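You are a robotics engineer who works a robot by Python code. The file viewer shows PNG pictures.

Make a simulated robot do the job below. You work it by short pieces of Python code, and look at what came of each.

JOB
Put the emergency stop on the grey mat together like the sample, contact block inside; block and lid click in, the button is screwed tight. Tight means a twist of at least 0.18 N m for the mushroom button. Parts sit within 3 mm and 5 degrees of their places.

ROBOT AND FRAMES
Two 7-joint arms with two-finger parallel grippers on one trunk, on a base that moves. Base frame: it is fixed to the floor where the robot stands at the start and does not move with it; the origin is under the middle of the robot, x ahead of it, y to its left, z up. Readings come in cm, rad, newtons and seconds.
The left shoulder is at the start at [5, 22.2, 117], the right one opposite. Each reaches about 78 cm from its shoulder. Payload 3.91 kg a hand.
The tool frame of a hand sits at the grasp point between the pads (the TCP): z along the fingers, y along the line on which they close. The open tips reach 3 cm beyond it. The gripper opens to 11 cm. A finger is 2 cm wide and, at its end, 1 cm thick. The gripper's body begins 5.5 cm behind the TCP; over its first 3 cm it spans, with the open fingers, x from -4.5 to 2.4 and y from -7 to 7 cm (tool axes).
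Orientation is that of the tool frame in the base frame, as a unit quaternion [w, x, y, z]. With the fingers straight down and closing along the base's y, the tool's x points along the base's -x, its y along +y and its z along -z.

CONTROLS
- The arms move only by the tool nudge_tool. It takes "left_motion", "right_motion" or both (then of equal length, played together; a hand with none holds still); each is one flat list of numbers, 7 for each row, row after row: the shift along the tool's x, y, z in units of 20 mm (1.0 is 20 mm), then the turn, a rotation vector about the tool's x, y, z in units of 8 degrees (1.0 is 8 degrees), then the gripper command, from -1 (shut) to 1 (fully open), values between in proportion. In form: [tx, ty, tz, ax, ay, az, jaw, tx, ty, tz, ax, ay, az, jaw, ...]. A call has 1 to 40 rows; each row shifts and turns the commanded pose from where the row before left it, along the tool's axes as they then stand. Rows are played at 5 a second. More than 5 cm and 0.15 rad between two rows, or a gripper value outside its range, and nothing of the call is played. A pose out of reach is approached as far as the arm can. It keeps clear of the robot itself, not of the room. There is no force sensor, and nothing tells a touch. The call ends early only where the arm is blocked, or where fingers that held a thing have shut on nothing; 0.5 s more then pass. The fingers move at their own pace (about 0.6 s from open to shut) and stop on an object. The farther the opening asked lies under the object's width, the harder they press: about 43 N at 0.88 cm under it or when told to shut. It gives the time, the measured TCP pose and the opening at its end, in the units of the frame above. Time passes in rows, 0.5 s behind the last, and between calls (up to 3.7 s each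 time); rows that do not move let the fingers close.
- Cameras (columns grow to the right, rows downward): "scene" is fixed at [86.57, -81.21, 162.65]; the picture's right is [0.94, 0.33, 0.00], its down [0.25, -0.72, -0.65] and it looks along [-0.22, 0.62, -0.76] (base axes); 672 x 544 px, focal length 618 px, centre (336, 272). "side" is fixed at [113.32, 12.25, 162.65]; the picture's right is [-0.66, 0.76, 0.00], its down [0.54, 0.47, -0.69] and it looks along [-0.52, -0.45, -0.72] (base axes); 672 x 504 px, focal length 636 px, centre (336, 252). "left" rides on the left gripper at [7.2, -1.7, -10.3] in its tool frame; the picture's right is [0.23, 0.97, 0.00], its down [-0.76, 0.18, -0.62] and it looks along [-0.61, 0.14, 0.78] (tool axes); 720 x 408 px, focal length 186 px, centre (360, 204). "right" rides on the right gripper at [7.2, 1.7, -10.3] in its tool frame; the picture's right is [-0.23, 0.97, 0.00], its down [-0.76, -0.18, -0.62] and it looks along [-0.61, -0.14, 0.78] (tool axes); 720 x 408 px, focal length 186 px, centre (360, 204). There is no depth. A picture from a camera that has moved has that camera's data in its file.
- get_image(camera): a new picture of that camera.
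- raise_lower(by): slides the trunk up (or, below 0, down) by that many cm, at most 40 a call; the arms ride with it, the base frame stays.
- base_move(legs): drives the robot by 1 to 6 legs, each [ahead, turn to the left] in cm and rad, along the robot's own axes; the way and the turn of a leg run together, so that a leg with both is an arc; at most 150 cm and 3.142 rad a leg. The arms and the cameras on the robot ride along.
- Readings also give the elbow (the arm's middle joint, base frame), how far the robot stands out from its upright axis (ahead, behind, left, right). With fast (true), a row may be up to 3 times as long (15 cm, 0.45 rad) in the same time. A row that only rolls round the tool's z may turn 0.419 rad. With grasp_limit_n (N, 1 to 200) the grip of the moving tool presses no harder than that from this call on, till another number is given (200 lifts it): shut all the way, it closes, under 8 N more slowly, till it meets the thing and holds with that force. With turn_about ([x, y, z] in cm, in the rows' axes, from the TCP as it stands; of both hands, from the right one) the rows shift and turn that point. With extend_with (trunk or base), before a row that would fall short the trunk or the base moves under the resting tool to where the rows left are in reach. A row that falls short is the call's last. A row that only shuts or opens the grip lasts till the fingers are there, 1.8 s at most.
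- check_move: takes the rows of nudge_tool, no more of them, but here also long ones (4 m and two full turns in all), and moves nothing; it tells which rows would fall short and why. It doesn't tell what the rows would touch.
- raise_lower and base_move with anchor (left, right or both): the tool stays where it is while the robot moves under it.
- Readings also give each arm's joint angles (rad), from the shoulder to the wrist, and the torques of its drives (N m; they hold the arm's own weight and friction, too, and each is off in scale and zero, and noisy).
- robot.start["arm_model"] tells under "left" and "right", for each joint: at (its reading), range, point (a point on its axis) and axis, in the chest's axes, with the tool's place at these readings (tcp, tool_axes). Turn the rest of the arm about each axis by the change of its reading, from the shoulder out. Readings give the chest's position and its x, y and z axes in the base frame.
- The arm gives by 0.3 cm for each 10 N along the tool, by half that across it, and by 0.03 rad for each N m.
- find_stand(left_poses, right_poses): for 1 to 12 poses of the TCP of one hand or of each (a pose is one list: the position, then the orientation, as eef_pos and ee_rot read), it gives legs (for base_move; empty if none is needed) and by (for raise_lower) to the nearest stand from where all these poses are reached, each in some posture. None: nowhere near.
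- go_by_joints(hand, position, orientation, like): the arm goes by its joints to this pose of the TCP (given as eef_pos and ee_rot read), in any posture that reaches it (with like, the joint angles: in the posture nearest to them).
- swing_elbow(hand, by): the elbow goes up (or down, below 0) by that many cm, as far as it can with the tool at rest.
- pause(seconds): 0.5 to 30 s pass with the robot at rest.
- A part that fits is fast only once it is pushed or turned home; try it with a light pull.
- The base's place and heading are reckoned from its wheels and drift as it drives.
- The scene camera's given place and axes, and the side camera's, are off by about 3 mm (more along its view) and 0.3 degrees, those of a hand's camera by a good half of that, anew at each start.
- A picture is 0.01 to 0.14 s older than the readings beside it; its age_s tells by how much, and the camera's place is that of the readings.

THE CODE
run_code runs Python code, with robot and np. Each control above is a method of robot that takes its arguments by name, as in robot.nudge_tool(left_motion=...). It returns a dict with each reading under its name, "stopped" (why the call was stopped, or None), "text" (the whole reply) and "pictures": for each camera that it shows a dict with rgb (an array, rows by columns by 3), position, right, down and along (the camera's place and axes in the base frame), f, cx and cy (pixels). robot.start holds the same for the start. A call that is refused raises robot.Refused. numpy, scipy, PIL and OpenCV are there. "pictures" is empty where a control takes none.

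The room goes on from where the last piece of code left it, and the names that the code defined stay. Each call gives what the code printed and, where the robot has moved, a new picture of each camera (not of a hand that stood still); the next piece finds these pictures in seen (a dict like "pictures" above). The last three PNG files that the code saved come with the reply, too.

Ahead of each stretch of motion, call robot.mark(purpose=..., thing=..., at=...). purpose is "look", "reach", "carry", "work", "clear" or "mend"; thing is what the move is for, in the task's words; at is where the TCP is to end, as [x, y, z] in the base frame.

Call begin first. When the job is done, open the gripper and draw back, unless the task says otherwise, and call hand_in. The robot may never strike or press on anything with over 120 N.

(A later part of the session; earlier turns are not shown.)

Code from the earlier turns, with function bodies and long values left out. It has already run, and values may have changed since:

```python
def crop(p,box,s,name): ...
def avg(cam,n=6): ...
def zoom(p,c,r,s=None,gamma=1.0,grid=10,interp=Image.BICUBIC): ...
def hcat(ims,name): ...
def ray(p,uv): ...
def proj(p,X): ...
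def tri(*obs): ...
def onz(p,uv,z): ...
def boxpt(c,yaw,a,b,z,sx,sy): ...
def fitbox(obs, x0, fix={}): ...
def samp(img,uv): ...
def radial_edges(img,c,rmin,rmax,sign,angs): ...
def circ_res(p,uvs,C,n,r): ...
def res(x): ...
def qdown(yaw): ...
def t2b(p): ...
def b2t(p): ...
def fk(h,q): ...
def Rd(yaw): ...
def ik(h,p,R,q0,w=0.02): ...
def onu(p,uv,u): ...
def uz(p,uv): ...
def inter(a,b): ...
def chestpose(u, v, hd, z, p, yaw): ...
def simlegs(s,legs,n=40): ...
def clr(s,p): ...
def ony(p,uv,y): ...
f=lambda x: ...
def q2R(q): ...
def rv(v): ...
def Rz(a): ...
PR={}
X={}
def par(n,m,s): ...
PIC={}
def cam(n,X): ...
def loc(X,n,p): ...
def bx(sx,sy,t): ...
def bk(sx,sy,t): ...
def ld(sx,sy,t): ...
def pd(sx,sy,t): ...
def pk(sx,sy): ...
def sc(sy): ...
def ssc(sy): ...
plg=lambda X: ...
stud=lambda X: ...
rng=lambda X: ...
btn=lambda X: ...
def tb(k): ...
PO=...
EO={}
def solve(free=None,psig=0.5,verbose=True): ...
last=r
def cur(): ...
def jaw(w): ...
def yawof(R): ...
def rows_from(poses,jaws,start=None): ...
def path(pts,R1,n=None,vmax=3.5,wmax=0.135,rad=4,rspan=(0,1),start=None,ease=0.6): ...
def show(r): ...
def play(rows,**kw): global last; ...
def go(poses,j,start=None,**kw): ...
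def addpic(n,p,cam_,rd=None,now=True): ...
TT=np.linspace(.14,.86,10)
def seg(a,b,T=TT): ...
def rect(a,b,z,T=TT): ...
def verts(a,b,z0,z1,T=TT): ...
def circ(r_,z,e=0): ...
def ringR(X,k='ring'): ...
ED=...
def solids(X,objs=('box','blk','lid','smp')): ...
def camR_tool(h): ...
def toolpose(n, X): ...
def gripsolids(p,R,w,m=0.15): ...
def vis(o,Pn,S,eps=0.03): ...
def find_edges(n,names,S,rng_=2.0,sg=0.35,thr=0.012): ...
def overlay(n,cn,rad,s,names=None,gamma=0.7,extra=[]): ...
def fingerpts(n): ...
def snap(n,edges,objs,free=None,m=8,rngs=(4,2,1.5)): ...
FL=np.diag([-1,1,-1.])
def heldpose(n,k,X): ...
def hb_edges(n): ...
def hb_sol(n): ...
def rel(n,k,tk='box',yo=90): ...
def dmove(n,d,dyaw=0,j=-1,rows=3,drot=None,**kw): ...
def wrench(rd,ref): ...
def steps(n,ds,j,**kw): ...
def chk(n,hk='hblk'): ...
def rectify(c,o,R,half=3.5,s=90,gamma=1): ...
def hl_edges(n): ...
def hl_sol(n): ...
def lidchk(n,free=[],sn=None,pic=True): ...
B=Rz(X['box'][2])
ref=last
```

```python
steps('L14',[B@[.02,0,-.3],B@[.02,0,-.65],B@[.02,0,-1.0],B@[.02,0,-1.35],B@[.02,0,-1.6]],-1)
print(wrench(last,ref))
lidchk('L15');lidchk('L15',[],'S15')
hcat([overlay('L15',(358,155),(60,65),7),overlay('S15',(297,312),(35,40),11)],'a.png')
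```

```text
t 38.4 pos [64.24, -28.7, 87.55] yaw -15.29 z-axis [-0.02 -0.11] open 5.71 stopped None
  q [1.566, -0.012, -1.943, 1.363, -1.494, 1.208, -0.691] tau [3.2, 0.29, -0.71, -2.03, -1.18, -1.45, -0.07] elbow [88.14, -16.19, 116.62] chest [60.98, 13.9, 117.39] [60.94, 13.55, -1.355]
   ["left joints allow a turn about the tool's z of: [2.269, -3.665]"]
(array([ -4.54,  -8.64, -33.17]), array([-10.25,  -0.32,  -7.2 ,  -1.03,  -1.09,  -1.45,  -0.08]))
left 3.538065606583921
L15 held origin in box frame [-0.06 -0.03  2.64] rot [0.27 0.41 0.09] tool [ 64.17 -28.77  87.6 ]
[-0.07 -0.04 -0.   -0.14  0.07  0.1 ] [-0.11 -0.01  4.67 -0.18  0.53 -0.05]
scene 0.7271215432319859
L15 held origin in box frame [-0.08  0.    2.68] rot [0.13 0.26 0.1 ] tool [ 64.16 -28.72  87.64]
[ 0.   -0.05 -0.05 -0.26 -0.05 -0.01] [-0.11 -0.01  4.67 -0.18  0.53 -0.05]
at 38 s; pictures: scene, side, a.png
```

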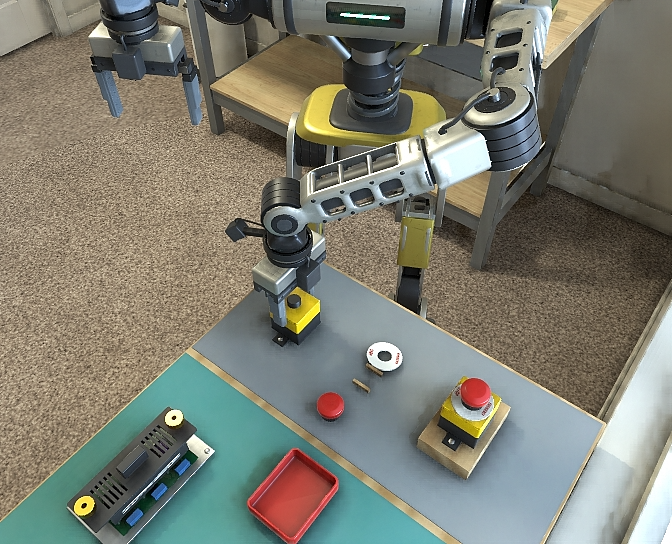

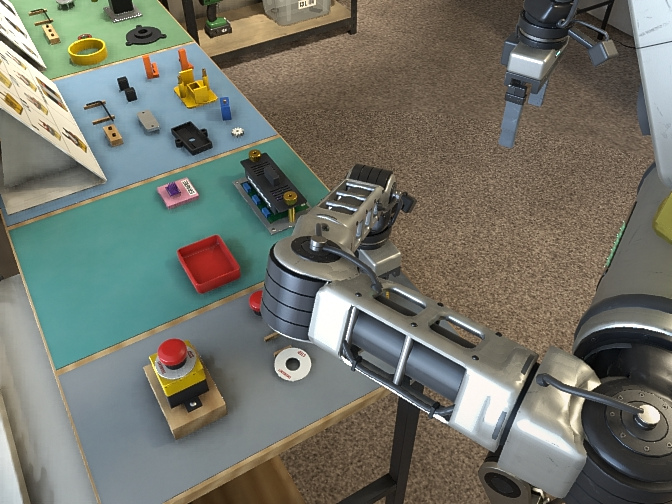

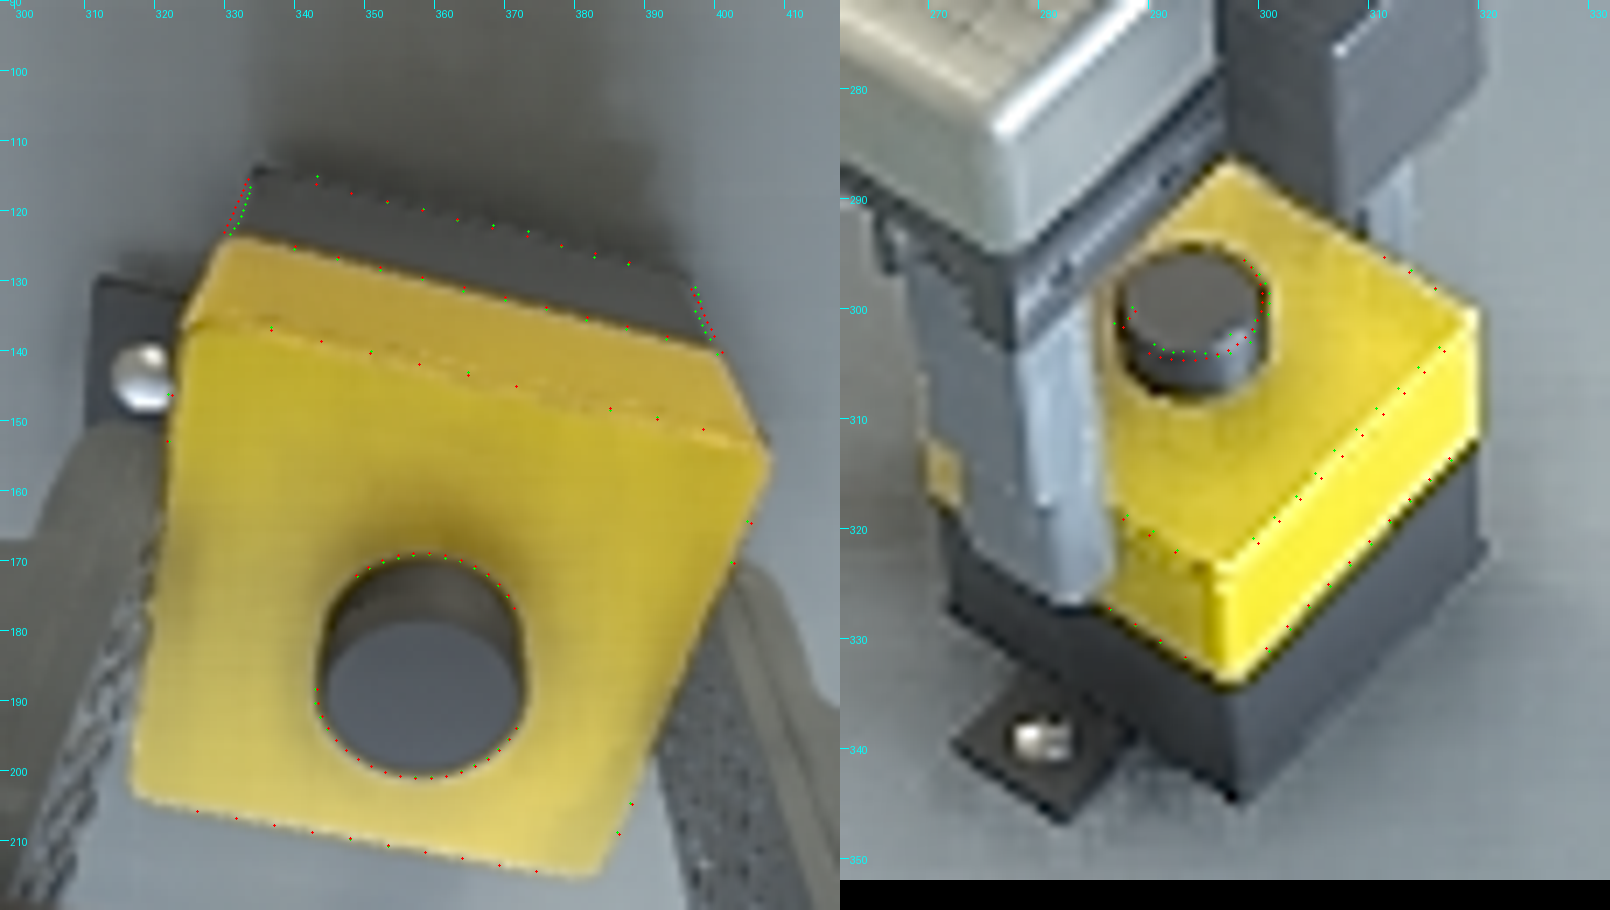

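```python
steps('L15',[[0,0,.55],[0,0,1.1],[0,0,1.55],[0,0,1.8]],-1)
print(wrench(last,ref))
lidchk('L16');lidchk('L16',[],'S16')
# loose plate and slats, from the pictures already taken
hcat([zoom(cam('L9',X),(185,140),(55,55),7),zoom(cam('L4',X),(205,135),(50,50),7)],'a.png')
```

```text
t 39.4 pos [64.24, -28.7, 87.55] yaw -15.29 z-axis [-0.02 -0.11] open 5.71 stopped None
  q [1.573, -0.005, -1.941, 1.382, -1.496, 1.206, -0.679] tau [16.53, 2.31, 7.76, -1.64, -0.69, 0.26, -0.12] elbow [88.15, -15.98, 116.49] chest [61.0, 13.45, 117.29] [60.92, 13.54, -1.355]
   ["left joints allow a turn about the tool's z of: [2.269, -3.665]"]
(array([ 2.54, -2.31,  6.22]), array([ 3.08,  1.7 ,  1.27, -0.64, -0.6 ,  0.26, -0.13]))
left 3.7239827593106813
L16 held origin in box frame [-0.07 -0.02  2.64] rot [0.25 0.44 0.07] tool [ 64.17 -28.76  87.6 ]
[-0.06 -0.04 -0.01 -0.12  0.05  0.1 ] [-0.11 -0.01  4.67 -0.18  0.53 -0.05]
scene 0.7270151395249346
L16 held origin in box frame [-0.08  0.01  2.68] rot [0.13 0.3  0.08] tool [ 64.16 -28.71  87.64]
[ 0.01 -0.05 -0.05 -0.23 -0.06 -0.  ] [-0.11 -0.01  4.67 -0.18  0.53 -0.05]
at 39 s; pictures: scene, side, a.png
```

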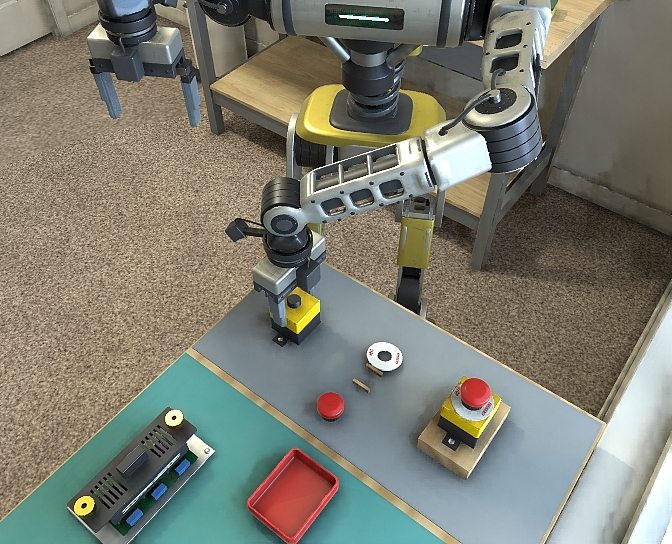

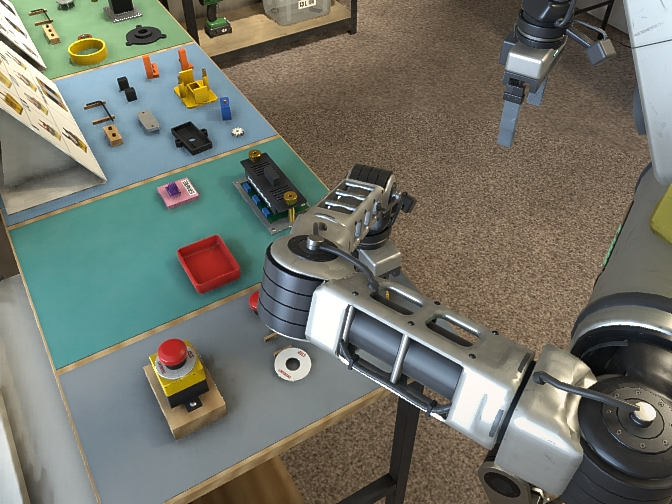

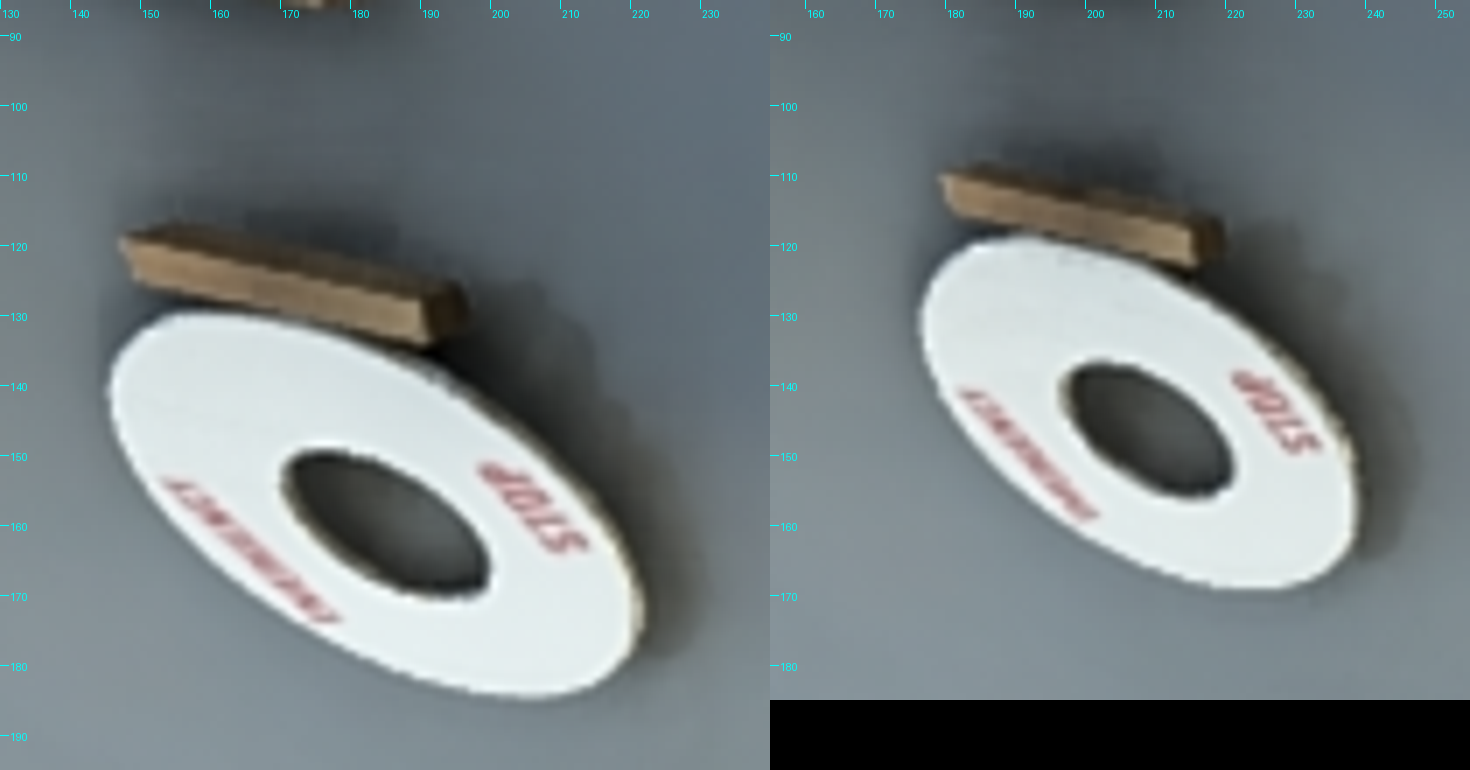

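```python
for n in ('L12','L13','L14','L15','S12','S13','S14','S15'): EO[n]=[]
PO['L12']=[]
p,R=toolpose('L16',X);o,Rl=heldpose('L16','hlid',X);lid_seated=(o,Rl);print('lid seated',o,o+Rl@[0,0,X['lidd'][3]])
EO['L16']=[];EO['S16']=[]
robot.mark(purpose='clear',thing='lid',at=[64.2,-28.75,87.9])
play([0,0,0,0,0,0,jaw(7.4)])
assert last['left_opening']>7
st=(p+[0.03,0,.28],rv(B@np.array([-.2,-.2,0]))@R)
rc=X['ring'][:3];Rr=rv(B@np.array([-4,0,0]))@Rd(X['box'][2]+90);print(Rr[:,2],X['ring'].round(3).tolist())
gr=np.r_[rc[:2],X['zm'][0]+.17]-3*Rr[:,2]
robot.mark(purpose='reach',thing='legend plate',at=gr.tolist())
ps=path([np.r_[p[:2],93],np.r_[gr[:2],92],gr+[0,0,2.2]],Rr,rad=3.5,rspan=(.15,.95),start=st,ease=.5)
print(np.array([b2t(q) for q,_ in ps]).round(1).tolist())
go(ps,jaw(7.4),start=st)
addpic('L17',avg('left',10),'left',last)
overlay('L17',(358,150),(90,75),7,names=['ring_o','ring_i'],gamma=1).save('a.png')
```

```text
lid seated [ 64.28 -28.76  82.96] [ 64.29 -28.77  86.01]
t 40.0 pos [64.43, -28.85, 87.88] yaw -15.17 z-axis [ 0.3  -0.39] open 7.42 stopped None
  q [1.58, -0.002, -1.941, 1.386, -1.499, 1.21, -0.677] tau [13.64, 0.43, 6.18, -0.51, -0.07, -0.01, -0.02] elbow [87.86, -15.9, 116.89] chest [61.03, 13.47, 117.34] [60.93, 13.54, -1.355]
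   ["left joints allow a turn about the tool's z of: [2.269, -3.665]"]
[-0.02 -0.07 -1.  ] [79.768, -29.439, 80.81, 0.037, 0.139]
[[10.8, -13.8, 88.6], [10.8, -13.8, 89.3], [10.8, -13.8, 90.2], [10.8, -13.8, 91.2], [11.5, -13.6, 92.2], [12.8, -13.3, 92.7], [14.4, -12.9, 92.8], [16.2, -12.5, 92.6], [18.1, -12.1, 92.5], [19.9, -11.6, 92.4], [21.8, -11.2, 92.3], [23.6, -10.7, 92.1], [25.0, -10.4, 91.4], [25.8, -10.2, 90.2], [26.0, -10.2, 88.9], [26.0, -10.2, 87.9], [26.0, -10.2, 87.0], [26.0, -10.2, 86.3], [26.0, -10.2, 85.6]]
t 44.2 pos [79.95, -29.41, 85.45] yaw 74.63 z-axis [-1.   -3.79] open 7.42 stopped None
  q [1.632, 0.412, -2.08, 1.602, -1.574, 1.031, 0.703] tau [12.56, 0.05, 6.88, -0.92, 0.0, 0.01, -0.1] elbow [99.82, -11.75, 117.78] chest [61.02, 13.58, 117.12] [60.93, 13.54, -1.355]
   ["left joints allow a turn about the tool's z of: [3.665, -2.269]"]
left 4.652158985029157
at 44 s; pictures: scene, left, side, a.png
```

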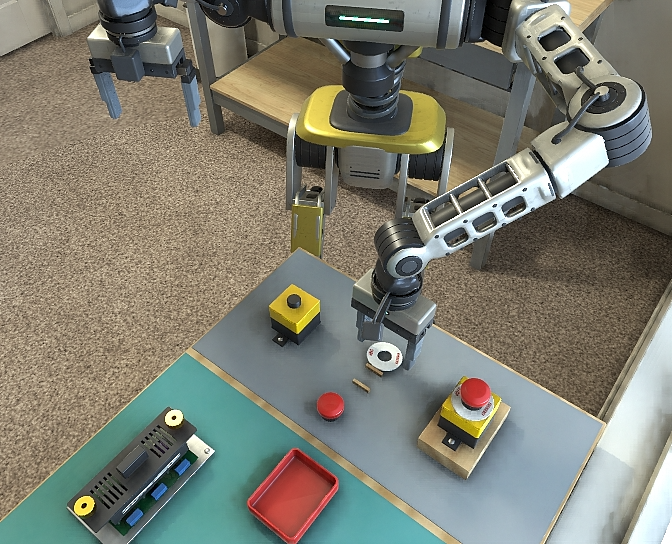

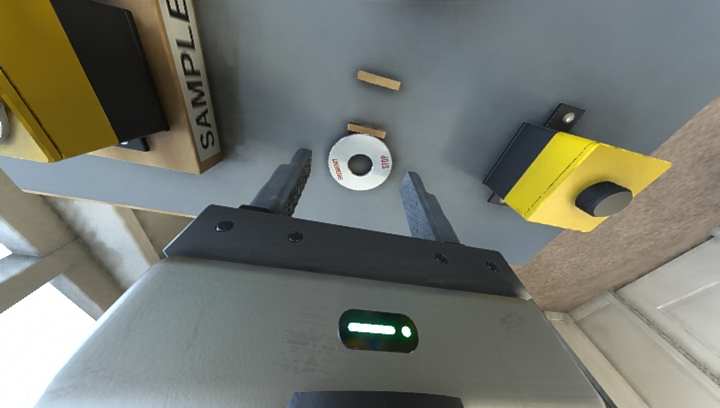

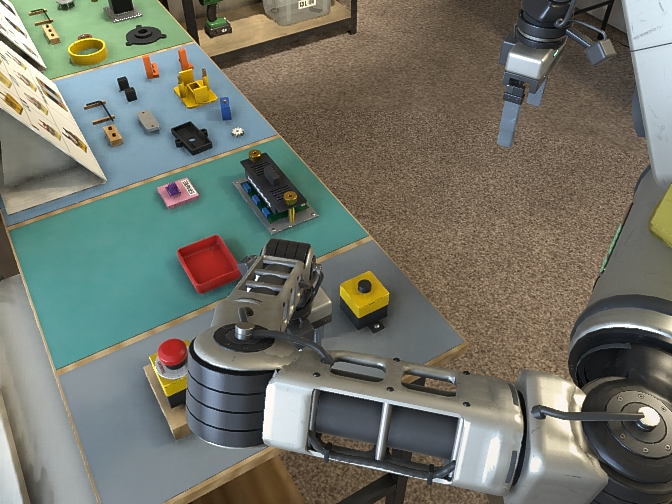

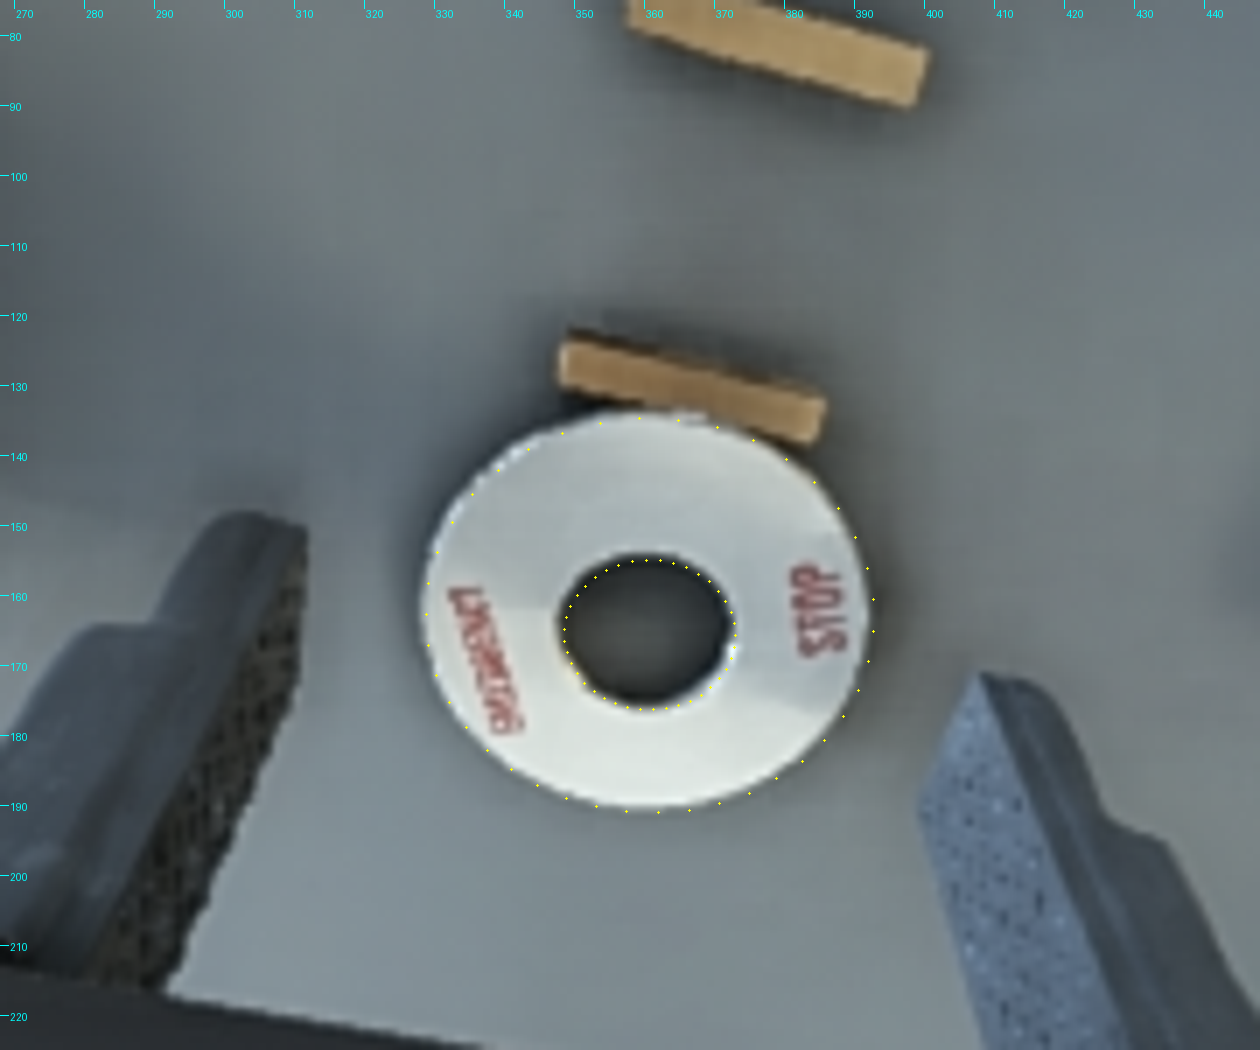

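```python
par('lid2',[64.3,-28.77,-15.35],[.2,.2,1]);par('lid2z',[2.67],.05);par('std',[1.03,1.15],[.1,.2])
def l2(X,p): return loc(X,'lid2',np.array(p)+[0,0,X['lid2z'][0]])
ED['l2_t']=lambda X,e=0: l2(X,rect(*X['lidd'][:2],X['lidd'][3],TT+e))
ED['l2_b']=lambda X,e=0: l2(X,rect(*X['lidd'][:2],X['lidd'][2],TT+e))
ED['l2_st']=lambda X,e=0: l2(X,circ(X['std'][0],X['lidd'][3]+X['std'][1],e))
ED['l2_sb']=lambda X,e=0: l2(X,circ(X['std'][0],X['lidd'][3],e))
def l2sol():
    a,b,z0,z1=X['lidd'][:4];R=Rz(X['lid2'][2]);r_,h=X['std']
    S=[(l2(X,[0,0,(z0+z1)/2]),R,np.array([a/2,b/2,(z1-z0)/2]))]
    for t in range(0,180,15): S.append((l2(X,[0,0,z1+h/2]),Rz(t),np.array([r_*.99,r_*.16,h/2])))
    return S
L2E=['l2_t','l2_b','l2_st','l2_sb']
addpic('S17',avg('scene'),'scene',None,False);addpic('D17',avg('side'),'side',None,False)
for g in (3,1.5):
    find_edges('L17',L2E+['ring_o','ring_i','mat','box_b','ped_t'],solids(X,('box','smp'))+l2sol(),rng_=g,sg=.5)
    for n in ('S17','D17'): find_edges(n,L2E,l2sol(),rng_=1.5,sg=.5)
    solve(free=['e_L17','lid2','lid2z','std','ring','ringd'],verbose=2*(g==1.5),psig=.8)
p,R=toolpose('L17',X);print(p,R[:,2],'ring in tool',R.T@(X['ring'][:3]-p),'tip',p+3*R[:,2])
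overlay('L17',(580,170),(100,75),7,gamma=1).save('a.png')
hcat([overlay('S17',(296,315),35,10,gamma=1),overlay('D17',(364,300),35,10,gamma=1)],'b.png')
```

```text
scene 0.7264805485083895
side 0.6769237098115328
{'pS0': 0.48, 'eS0': 0.57, 'pD0': 0.55, 'eD0': 0.7, 'pL0': 1.48, 'eL0': 0.22, 'pR0': 0.72, 'pL1': 0.57, 'eL1': 0.7, 'pR1': 0.9, 'eR1': 0.89, 'pL2': 0.46, 'eL2': 0.59, 'pL3': 0.34, 'eL3': 0.75, 'pL4': 0.6, 'eL4': 0.83, 'eL5': 0.78, 'pL10': 0.62, 'eL10': 0.59, 'eL11': 0.54, 'eL17': 0.96, 'eS17': 0.64, 'eD17': 0.84}
ring [ 79.78 -29.43  80.81   0.04   0.14] +- [0.01 0.   0.01 0.   0.  ]
ringd [2.81 1.08] +- [0. 0.]
e_L17 [ 0.04  0.09 -0.04 -0.02  0.05 -0.12] +- [0.02 0.02 0.01 0.06 0.05 0.02]
lid2 [ 64.33 -28.79 -15.46] +- [0.01 0.01 0.18]
lid2z [2.7] +- [0.01]
std [1.01 1.18] +- [0.   0.01]
[ 79.94 -29.45  85.5 ] [-0.02 -0.07 -1.  ] ring in tool [-0.29  0.16  4.69] tip [ 79.89 -29.64  82.51]
at 44 s; pictures: a.png, b.png
```

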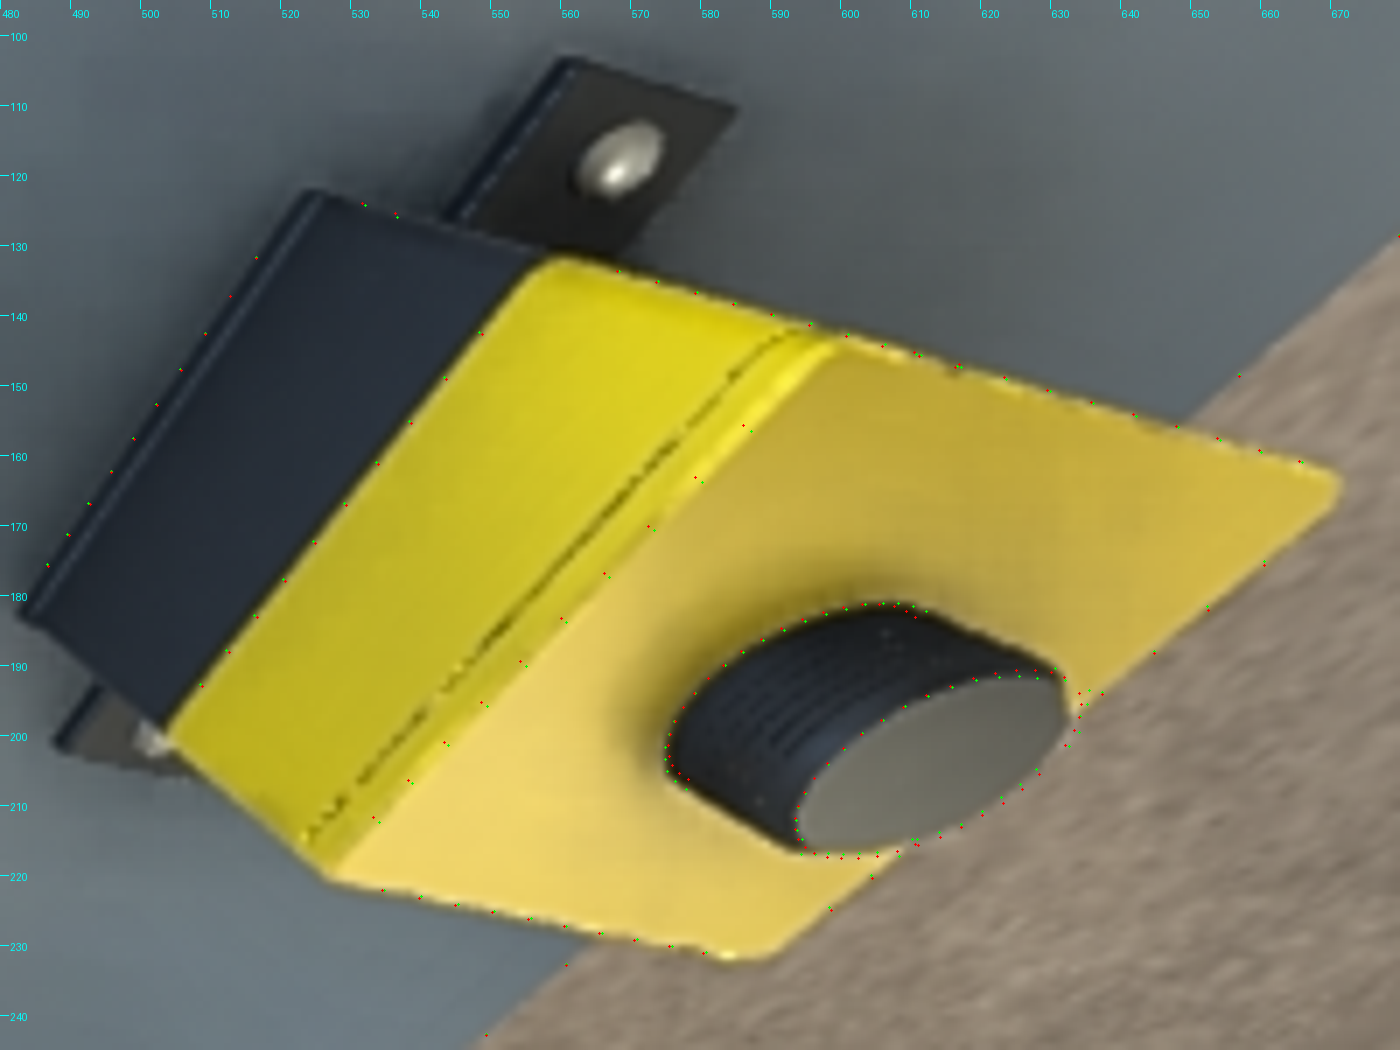

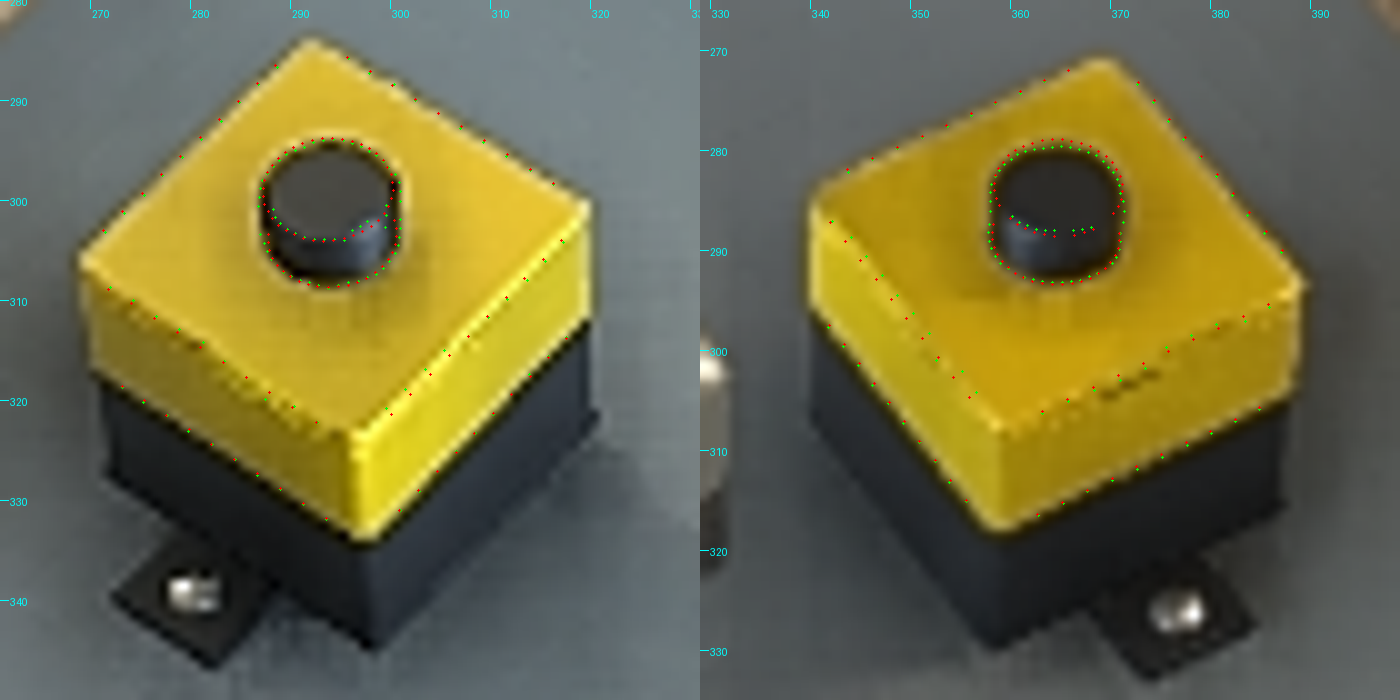

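```python
ref=last
dmove('L17',[-.10,.19,-2.03],rows=4,j=jaw(6.7))
print(wrench(last,ref))
addpic('L18',avg('left',10),'left',last)
for g in (3,1.5):
    find_edges('L18',L2E+['ring_o','ring_i','mat','box_b','ped_t'],solids(X,('box','smp'))+l2sol(),rng_=g,sg=.5)
    solve(free=['e_L18'],verbose=False,psig=.8)
p,R=toolpose('L18',X);print(p,R[:,2],'ring in tool',R.T@(X['ring'][:3]-p),'tip',p+3*R[:,2],X['e_L18'])
S18=avg('scene')
hcat([overlay('L18',(358,170),(65,55),7,gamma=1,extra=[fingerpts('L18')]),zoom(S18,(384,352),38,10)],'a.png')
```

```text
t 45.2 pos [79.81, -29.15, 83.45] yaw 74.64 z-axis [-1.09 -3.86] open 6.7 stopped None
  q [1.59, 0.4, -2.098, 1.581, -1.609, 1.0, 0.714] tau [13.57, -0.13, 5.89, -0.87, -0.07, -0.02, -0.01] elbow [99.44, -11.95, 116.36] chest [61.03, 13.58, 117.12] [60.93, 13.54, -1.355]
   ["left joints allow a turn about the tool's z of: [3.665, -2.269]"]
(array([ 0.3 , -0.38,  0.34]), array([ 1.01, -0.18, -0.99,  0.05, -0.07, -0.03,  0.09]))
left 5.135171644270458
[ 79.86 -29.2   83.43] [-0.02 -0.07 -1.  ] ring in tool [0.07 0.01 2.64] tip [ 79.8  -29.4   80.44] [-0.02  0.03 -0.02  0.03  0.1  -0.01]
scene 0.7270712429300399
at 45 s; pictures: scene, left, side, a.png
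```

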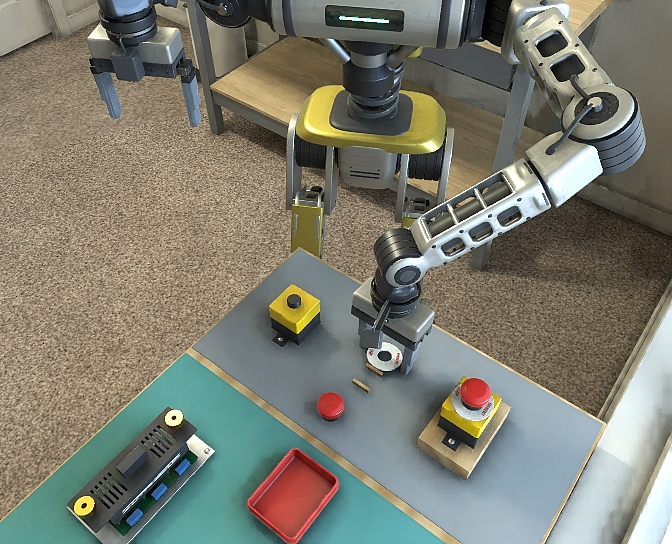

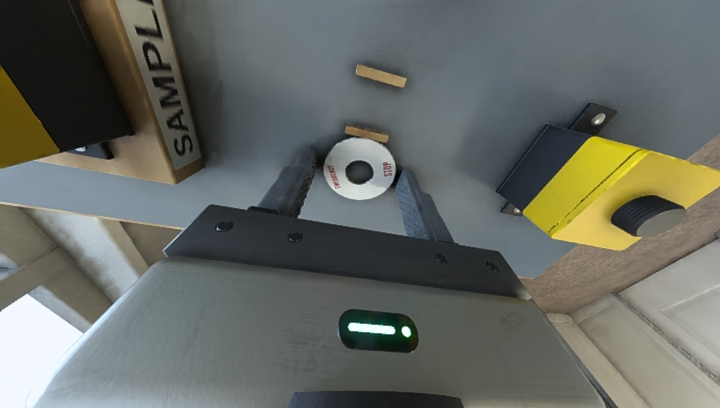

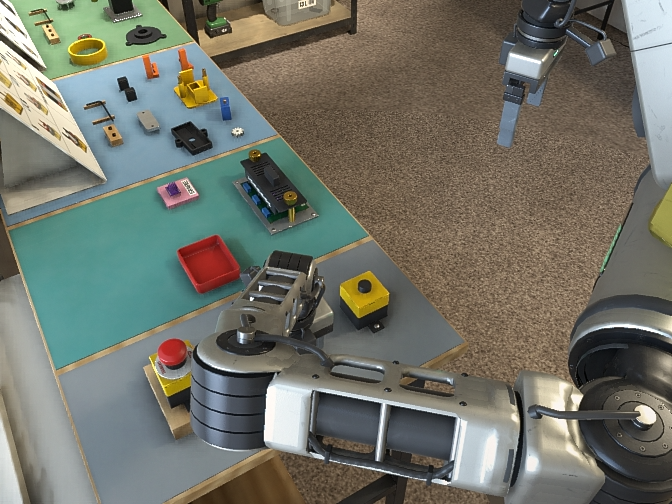

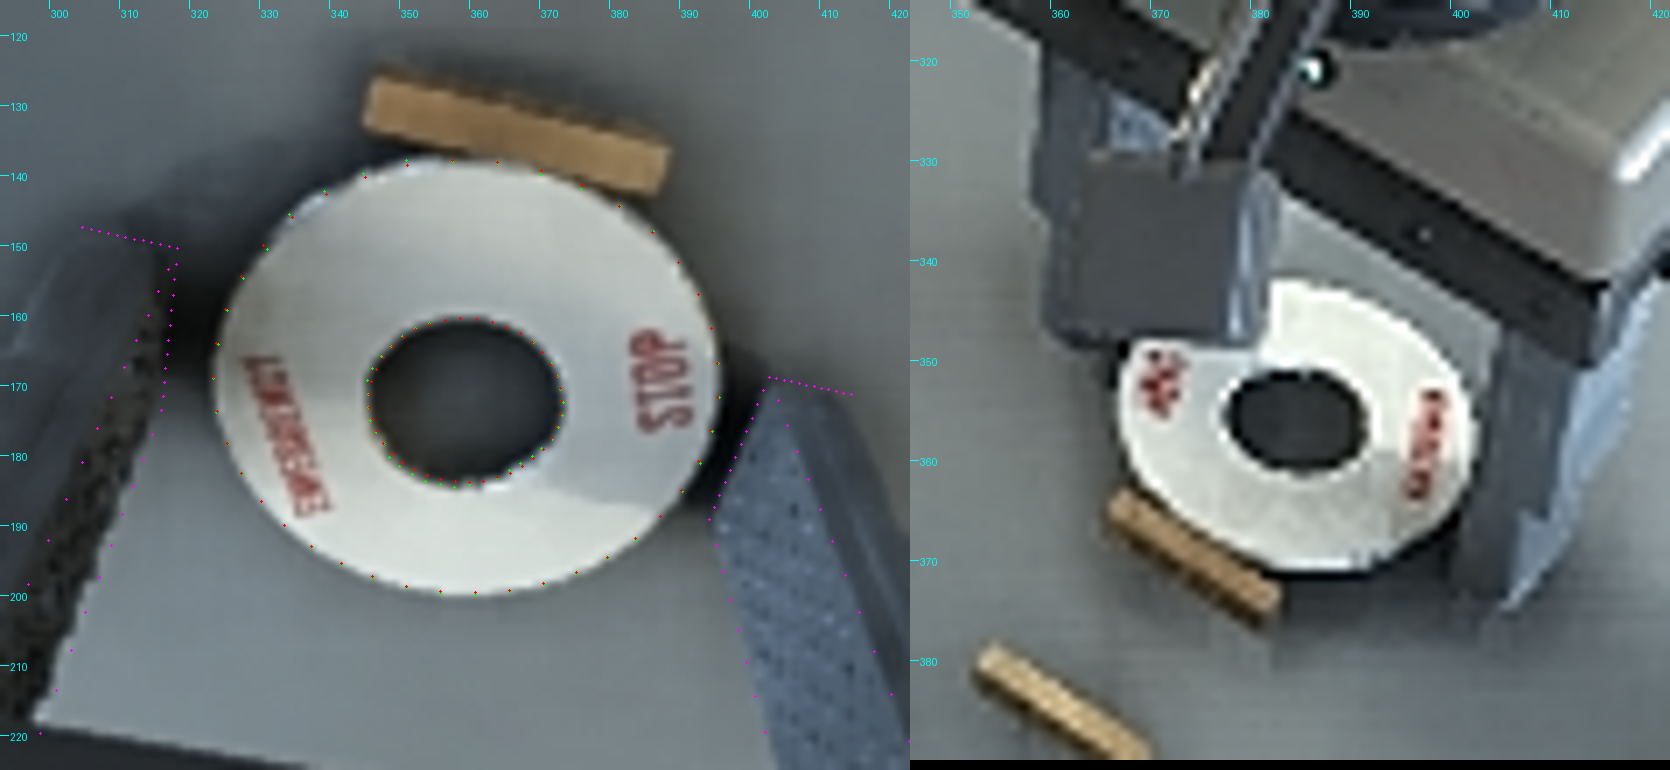

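```python
play([0,0,0,0,0,0,-1],grasp_limit_n=15)
addpic('L19',avg('left',10),'left',last)
par('hring',[.07,0,2.64,0,4.3,0],[.3,.04,.2,1,4,.01])
def hr_edges(n):
    def f(X,e=0):
        o,R=heldpose(n,'hring',X)
        return np.r_[circ(X['ringd'][0],0,e),circ(X['ringd'][1],0,e)]@R.T+o
    ED['hr'+n]=f;return 'hr'+n
print('expected normal in tool',R.T@ringR(X)[:,2],(rv(X['hring'][3:])@FL)[:,2])
if (R.T@ringR(X)[:,2])[0]*(rv(X['hring'][3:])@FL)[0,2]<0: par('hring',[.07,0,2.64,0,-4.3,0],[.3,.04,.2,1,4,.01])
for g in (3,1.5):
    find_edges('L19',L2E+[hr_edges('L19'),'mat','box_b','ped_t'],solids(X,('box','smp'))+l2sol(),rng_=g,sg=.5)
    solve(free=['e_L19','hring'],verbose=2*(g==1.5),psig=.8)
S19=avg('scene')
hcat([overlay('L19',(358,170),(65,55),7,gamma=1),zoom(S19,(384,352),38,10)],'a.png')
```

```text
t 46.6 pos [79.81, -29.15, 83.45] yaw 74.64 z-axis [-1.09 -3.86] open 5.5 stopped None
  q [1.59, 0.4, -2.096, 1.581, -1.609, 1.0, 0.714] tau [13.25, 0.11, 5.84, -0.9, 0.03, 0.06, -0.06] elbow [99.44, -11.95, 116.36] chest [61.03, 13.58, 117.12] [60.93, 13.54, -1.355]
   ["left joints allow a turn about the tool's z of: [3.665, -2.269]"]
left 5.86128513522746
expected normal in tool [-0.07  0.   -1.  ] [-0.07  0.   -1.  ]
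{'pS0': 0.48, 'eS0': 0.57, 'pD0': 0.55, 'eD0': 0.7, 'pL0': 1.48, 'eL0': 0.22, 'pR0': 0.72, 'pL1': 0.57, 'eL1': 0.7, 'pR1': 0.9, 'eR1': 0.89, 'pL2': 0.46, 'eL2': 0.59, 'pL3': 0.34, 'eL3': 0.75, 'pL4': 0.6, 'eL4': 0.83, 'eL5': 0.78, 'pL10': 0.62, 'eL10': 0.59, 'eL11': 0.54, 'eL17': 0.96, 'eS17': 0.64, 'eD17': 0.84, 'eL18': 0.96, 'eL19': 0.99}
e_L19 [-0.03  0.02 -0.02 -0.06  0.11 -0.02] +- [0.02 0.02 0.01 0.07 0.05 0.02]
hring [ 0.09 -0.06  2.52  0.01  4.47 -0.  ] +- [0.03 0.01 0.06 0.51 0.64 0.01]
scene 0.7269173730015684
at 47 s; pictures: scene, left, side, a.png
```

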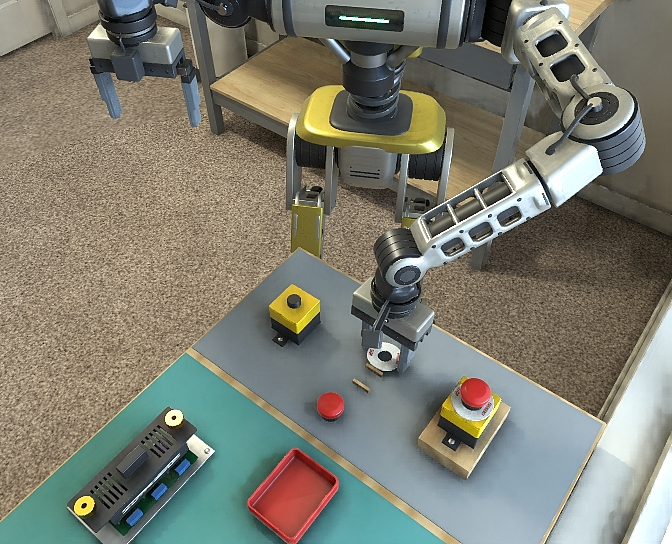

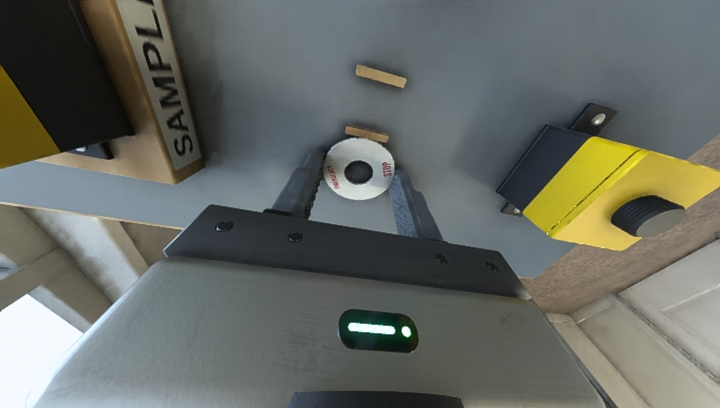

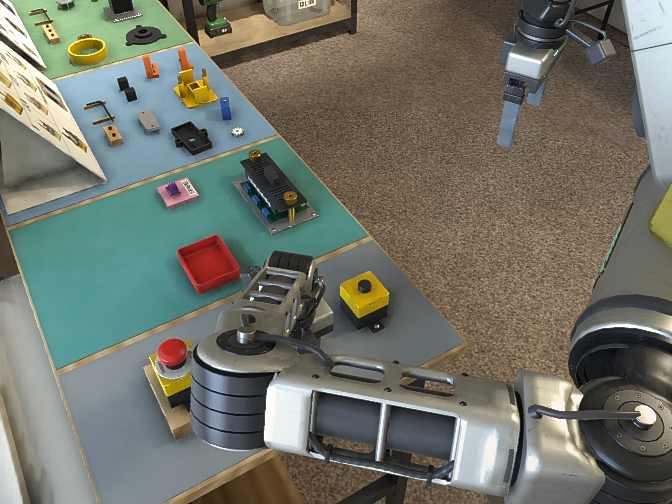

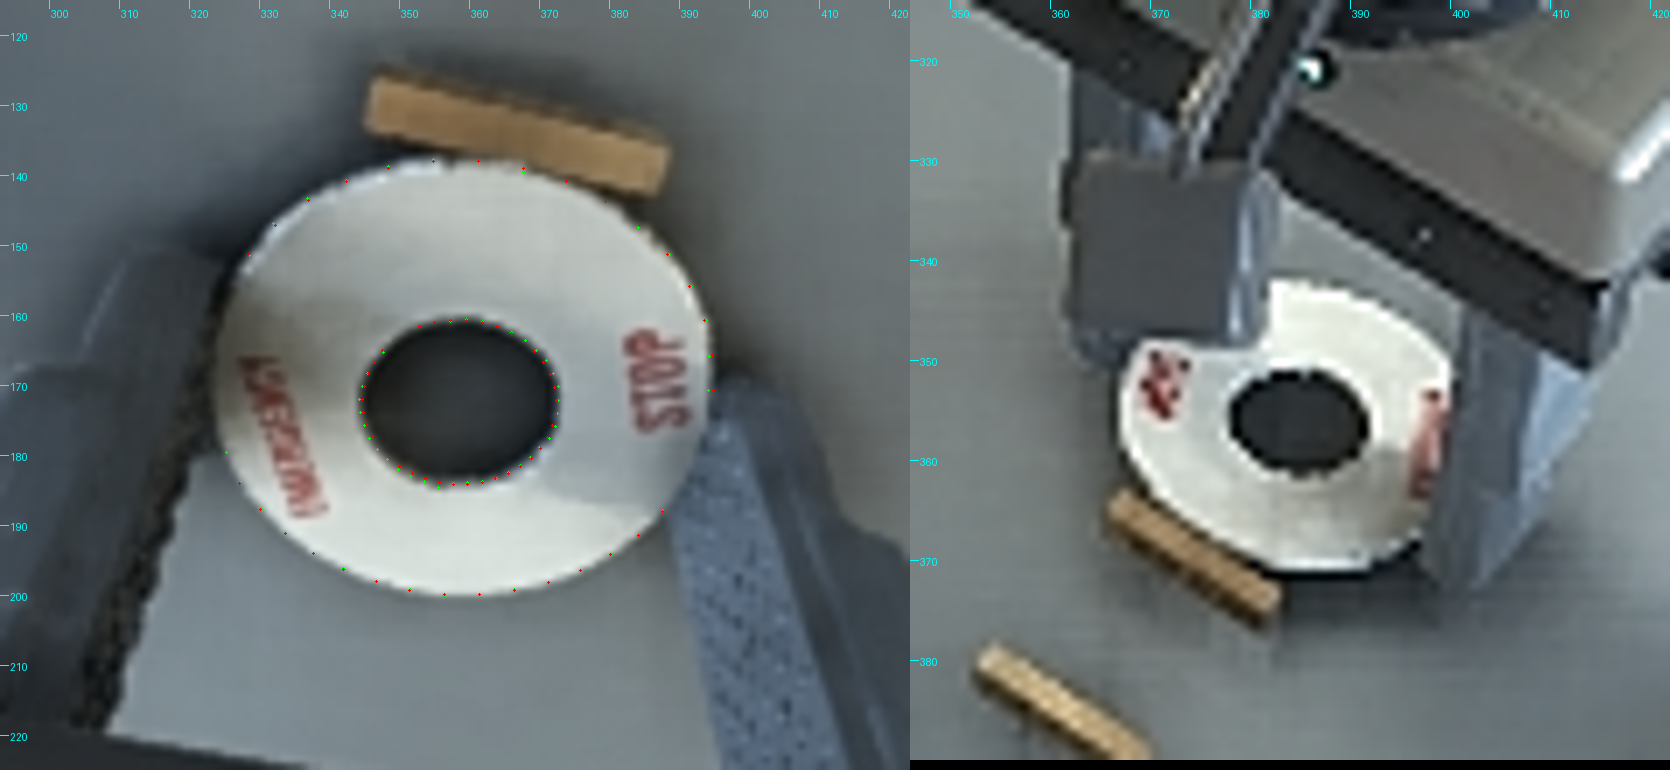

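```python
PR['hring']=(np.array([.07,-.04,2.62,0,4.4,0]),np.array([.3,.04,.03,.7,3,.01]))
solve(free=['hring'],verbose=False,psig=.8);print(X['hring'])
def textang(c,o,R,a0,rmin=1.55):
    g=np.arange(-2.8,2.8,.02);xx,yy=np.meshgrid(g,g);Pn=np.c_[xx.ravel(),yy.ravel(),0*xx.ravel()]
    uv=proj(c,Pn@R.T+o);col=np.array([samp(c['rgb'][:,:,k],uv) for k in range(3)]).T
    w=(col[:,0]-col[:,1])/(col[:,0]+col[:,1]+1);rr=np.hypot(Pn[:,0],Pn[:,1]);m=(rr>rmin)&(rr<2.65)
    w=np.clip(w-np.median(w[m])-.02,0,None)*m;an=np.degrees(np.arctan2(Pn[:,1],Pn[:,0]));cs=[];ax=[]
    for a in (a0,a0+180):
        ww=w*(np.abs((an-a+180)%360-180)<42);cc=(ww@Pn[:,:2])/ww.sum();cs.append(cc)
        Q=Pn[:,:2]-cc;ev,V=np.linalg.eigh((Q*ww[:,None]).T@Q);ax.append((np.degrees(np.arctan2(V[1,0],V[0,0]))-a0+90)%180-90+a0)
    d=cs[0]-cs[1];out=np.degrees(np.arctan2(d[1],d[0]));print('centroids',np.array(cs).ravel(),'line %.1f'%out,'axes',np.array(ax));return out
for n in ('L5','L17','L18','D0'): textang(cam(n,X),X['ring'][:3],ringR(X)@Rz(X['box'][2]),23)
o,Rg=heldpose('L19','hring',X);ta=textang(cam('L19',X),o,Rg,-67)
p,R=toolpose('L19',X)
Rg_t=Rz(X['box'][2]-ta);Rt=Rg_t@(rv(X['hring'][3:])@FL).T
stud_top=l2(X,[0,0,X['lidd'][3]+X['std'][1]]);pt=stud_top+[0,0,.9]-Rt@X['hring'][:3];print(stud_top,pt,yawof(Rt),Rt[:,2])
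robot.mark(purpose='carry',thing='legend plate',at=(pt-[0,0,1.55]).tolist())
ps=path([np.r_[p[:2],93.2],np.r_[pt[:2],93.6],pt],Rt,rad=3.5,rspan=(.25,.9),start=(p,R),vmax=2.8,ease=.7)
print(np.array([b2t(q) for q,_ in ps]).round(1).tolist())
go(ps,-1,start=(p,R))
addpic('L20',avg('left',10),'left',last);addpic('S20',avg('scene'),'scene',None,False)
hcat([overlay('L20',(358,160),(65,60),7,gamma=1,names=L2E+[hr_edges('L20')]),overlay('S20',(296,305),38,10,gamma=1,names=[hr_edges('L20')])],'a.png')
```

```text
[ 0.06 -0.05  2.6  -0.07  3.79  0.  ]
centroids [ 1.92  0.92 -1.92 -0.82] line 24.4 axes [23.65 25.79]
centroids [ 1.88  0.91 -1.97 -0.83] line 24.3 axes [23.94 26.88]
centroids [ 1.89  0.91 -1.97 -0.87] line 24.8 axes [24.34 27.36]
centroids [ 1.83  0.85 -2.01 -0.95] line 25.2 axes [23.5  26.02]
centroids [ 0.84 -1.89 -0.87  1.98] line -66.1 axes [-65.1  -62.47]
[ 64.33 -28.79  87.2 ] [ 64.22 -28.84  90.7 ] 50.6843541060796 [ 0.04  0.05 -1.  ]
[[26.0, -10.1, 84.0], [26.0, -10.1, 84.6], [26.0, -10.1, 85.7], [26.0, -10.1, 87.1], [26.0, -10.1, 88.9], [25.8, -10.2, 91.2], [24.2, -10.6, 93.0], [21.5, -11.2, 93.3], [18.9, -11.9, 93.4], [16.3, -12.6, 93.5], [14.1, -13.1, 93.5], [12.3, -13.6, 93.4], [11.1, -13.9, 92.8], [10.8, -13.9, 91.9], [10.8, -13.9, 91.2], [10.8, -13.9, 90.7]]
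t 50.2 pos [64.18, -28.64, 90.89] yaw 50.57 z-axis [2.36 2.51] open 5.5 stopped None
  q [1.662, -0.031, -1.936, 1.363, -1.375, 1.288, 0.438] tau [13.52, 1.58, 6.34, -1.13, -0.04, 0.07, 0.0] elbow [87.56, -15.99, 119.21] chest [61.02, 13.58, 117.11] [60.93, 13.54, -1.355]
   ["left joints allow a turn about the tool's z of: [3.316, -2.618]"]
left 5.106941874728332
scene 0.7261868335662729
at 50 s; pictures: scene, left, side, a.png
```

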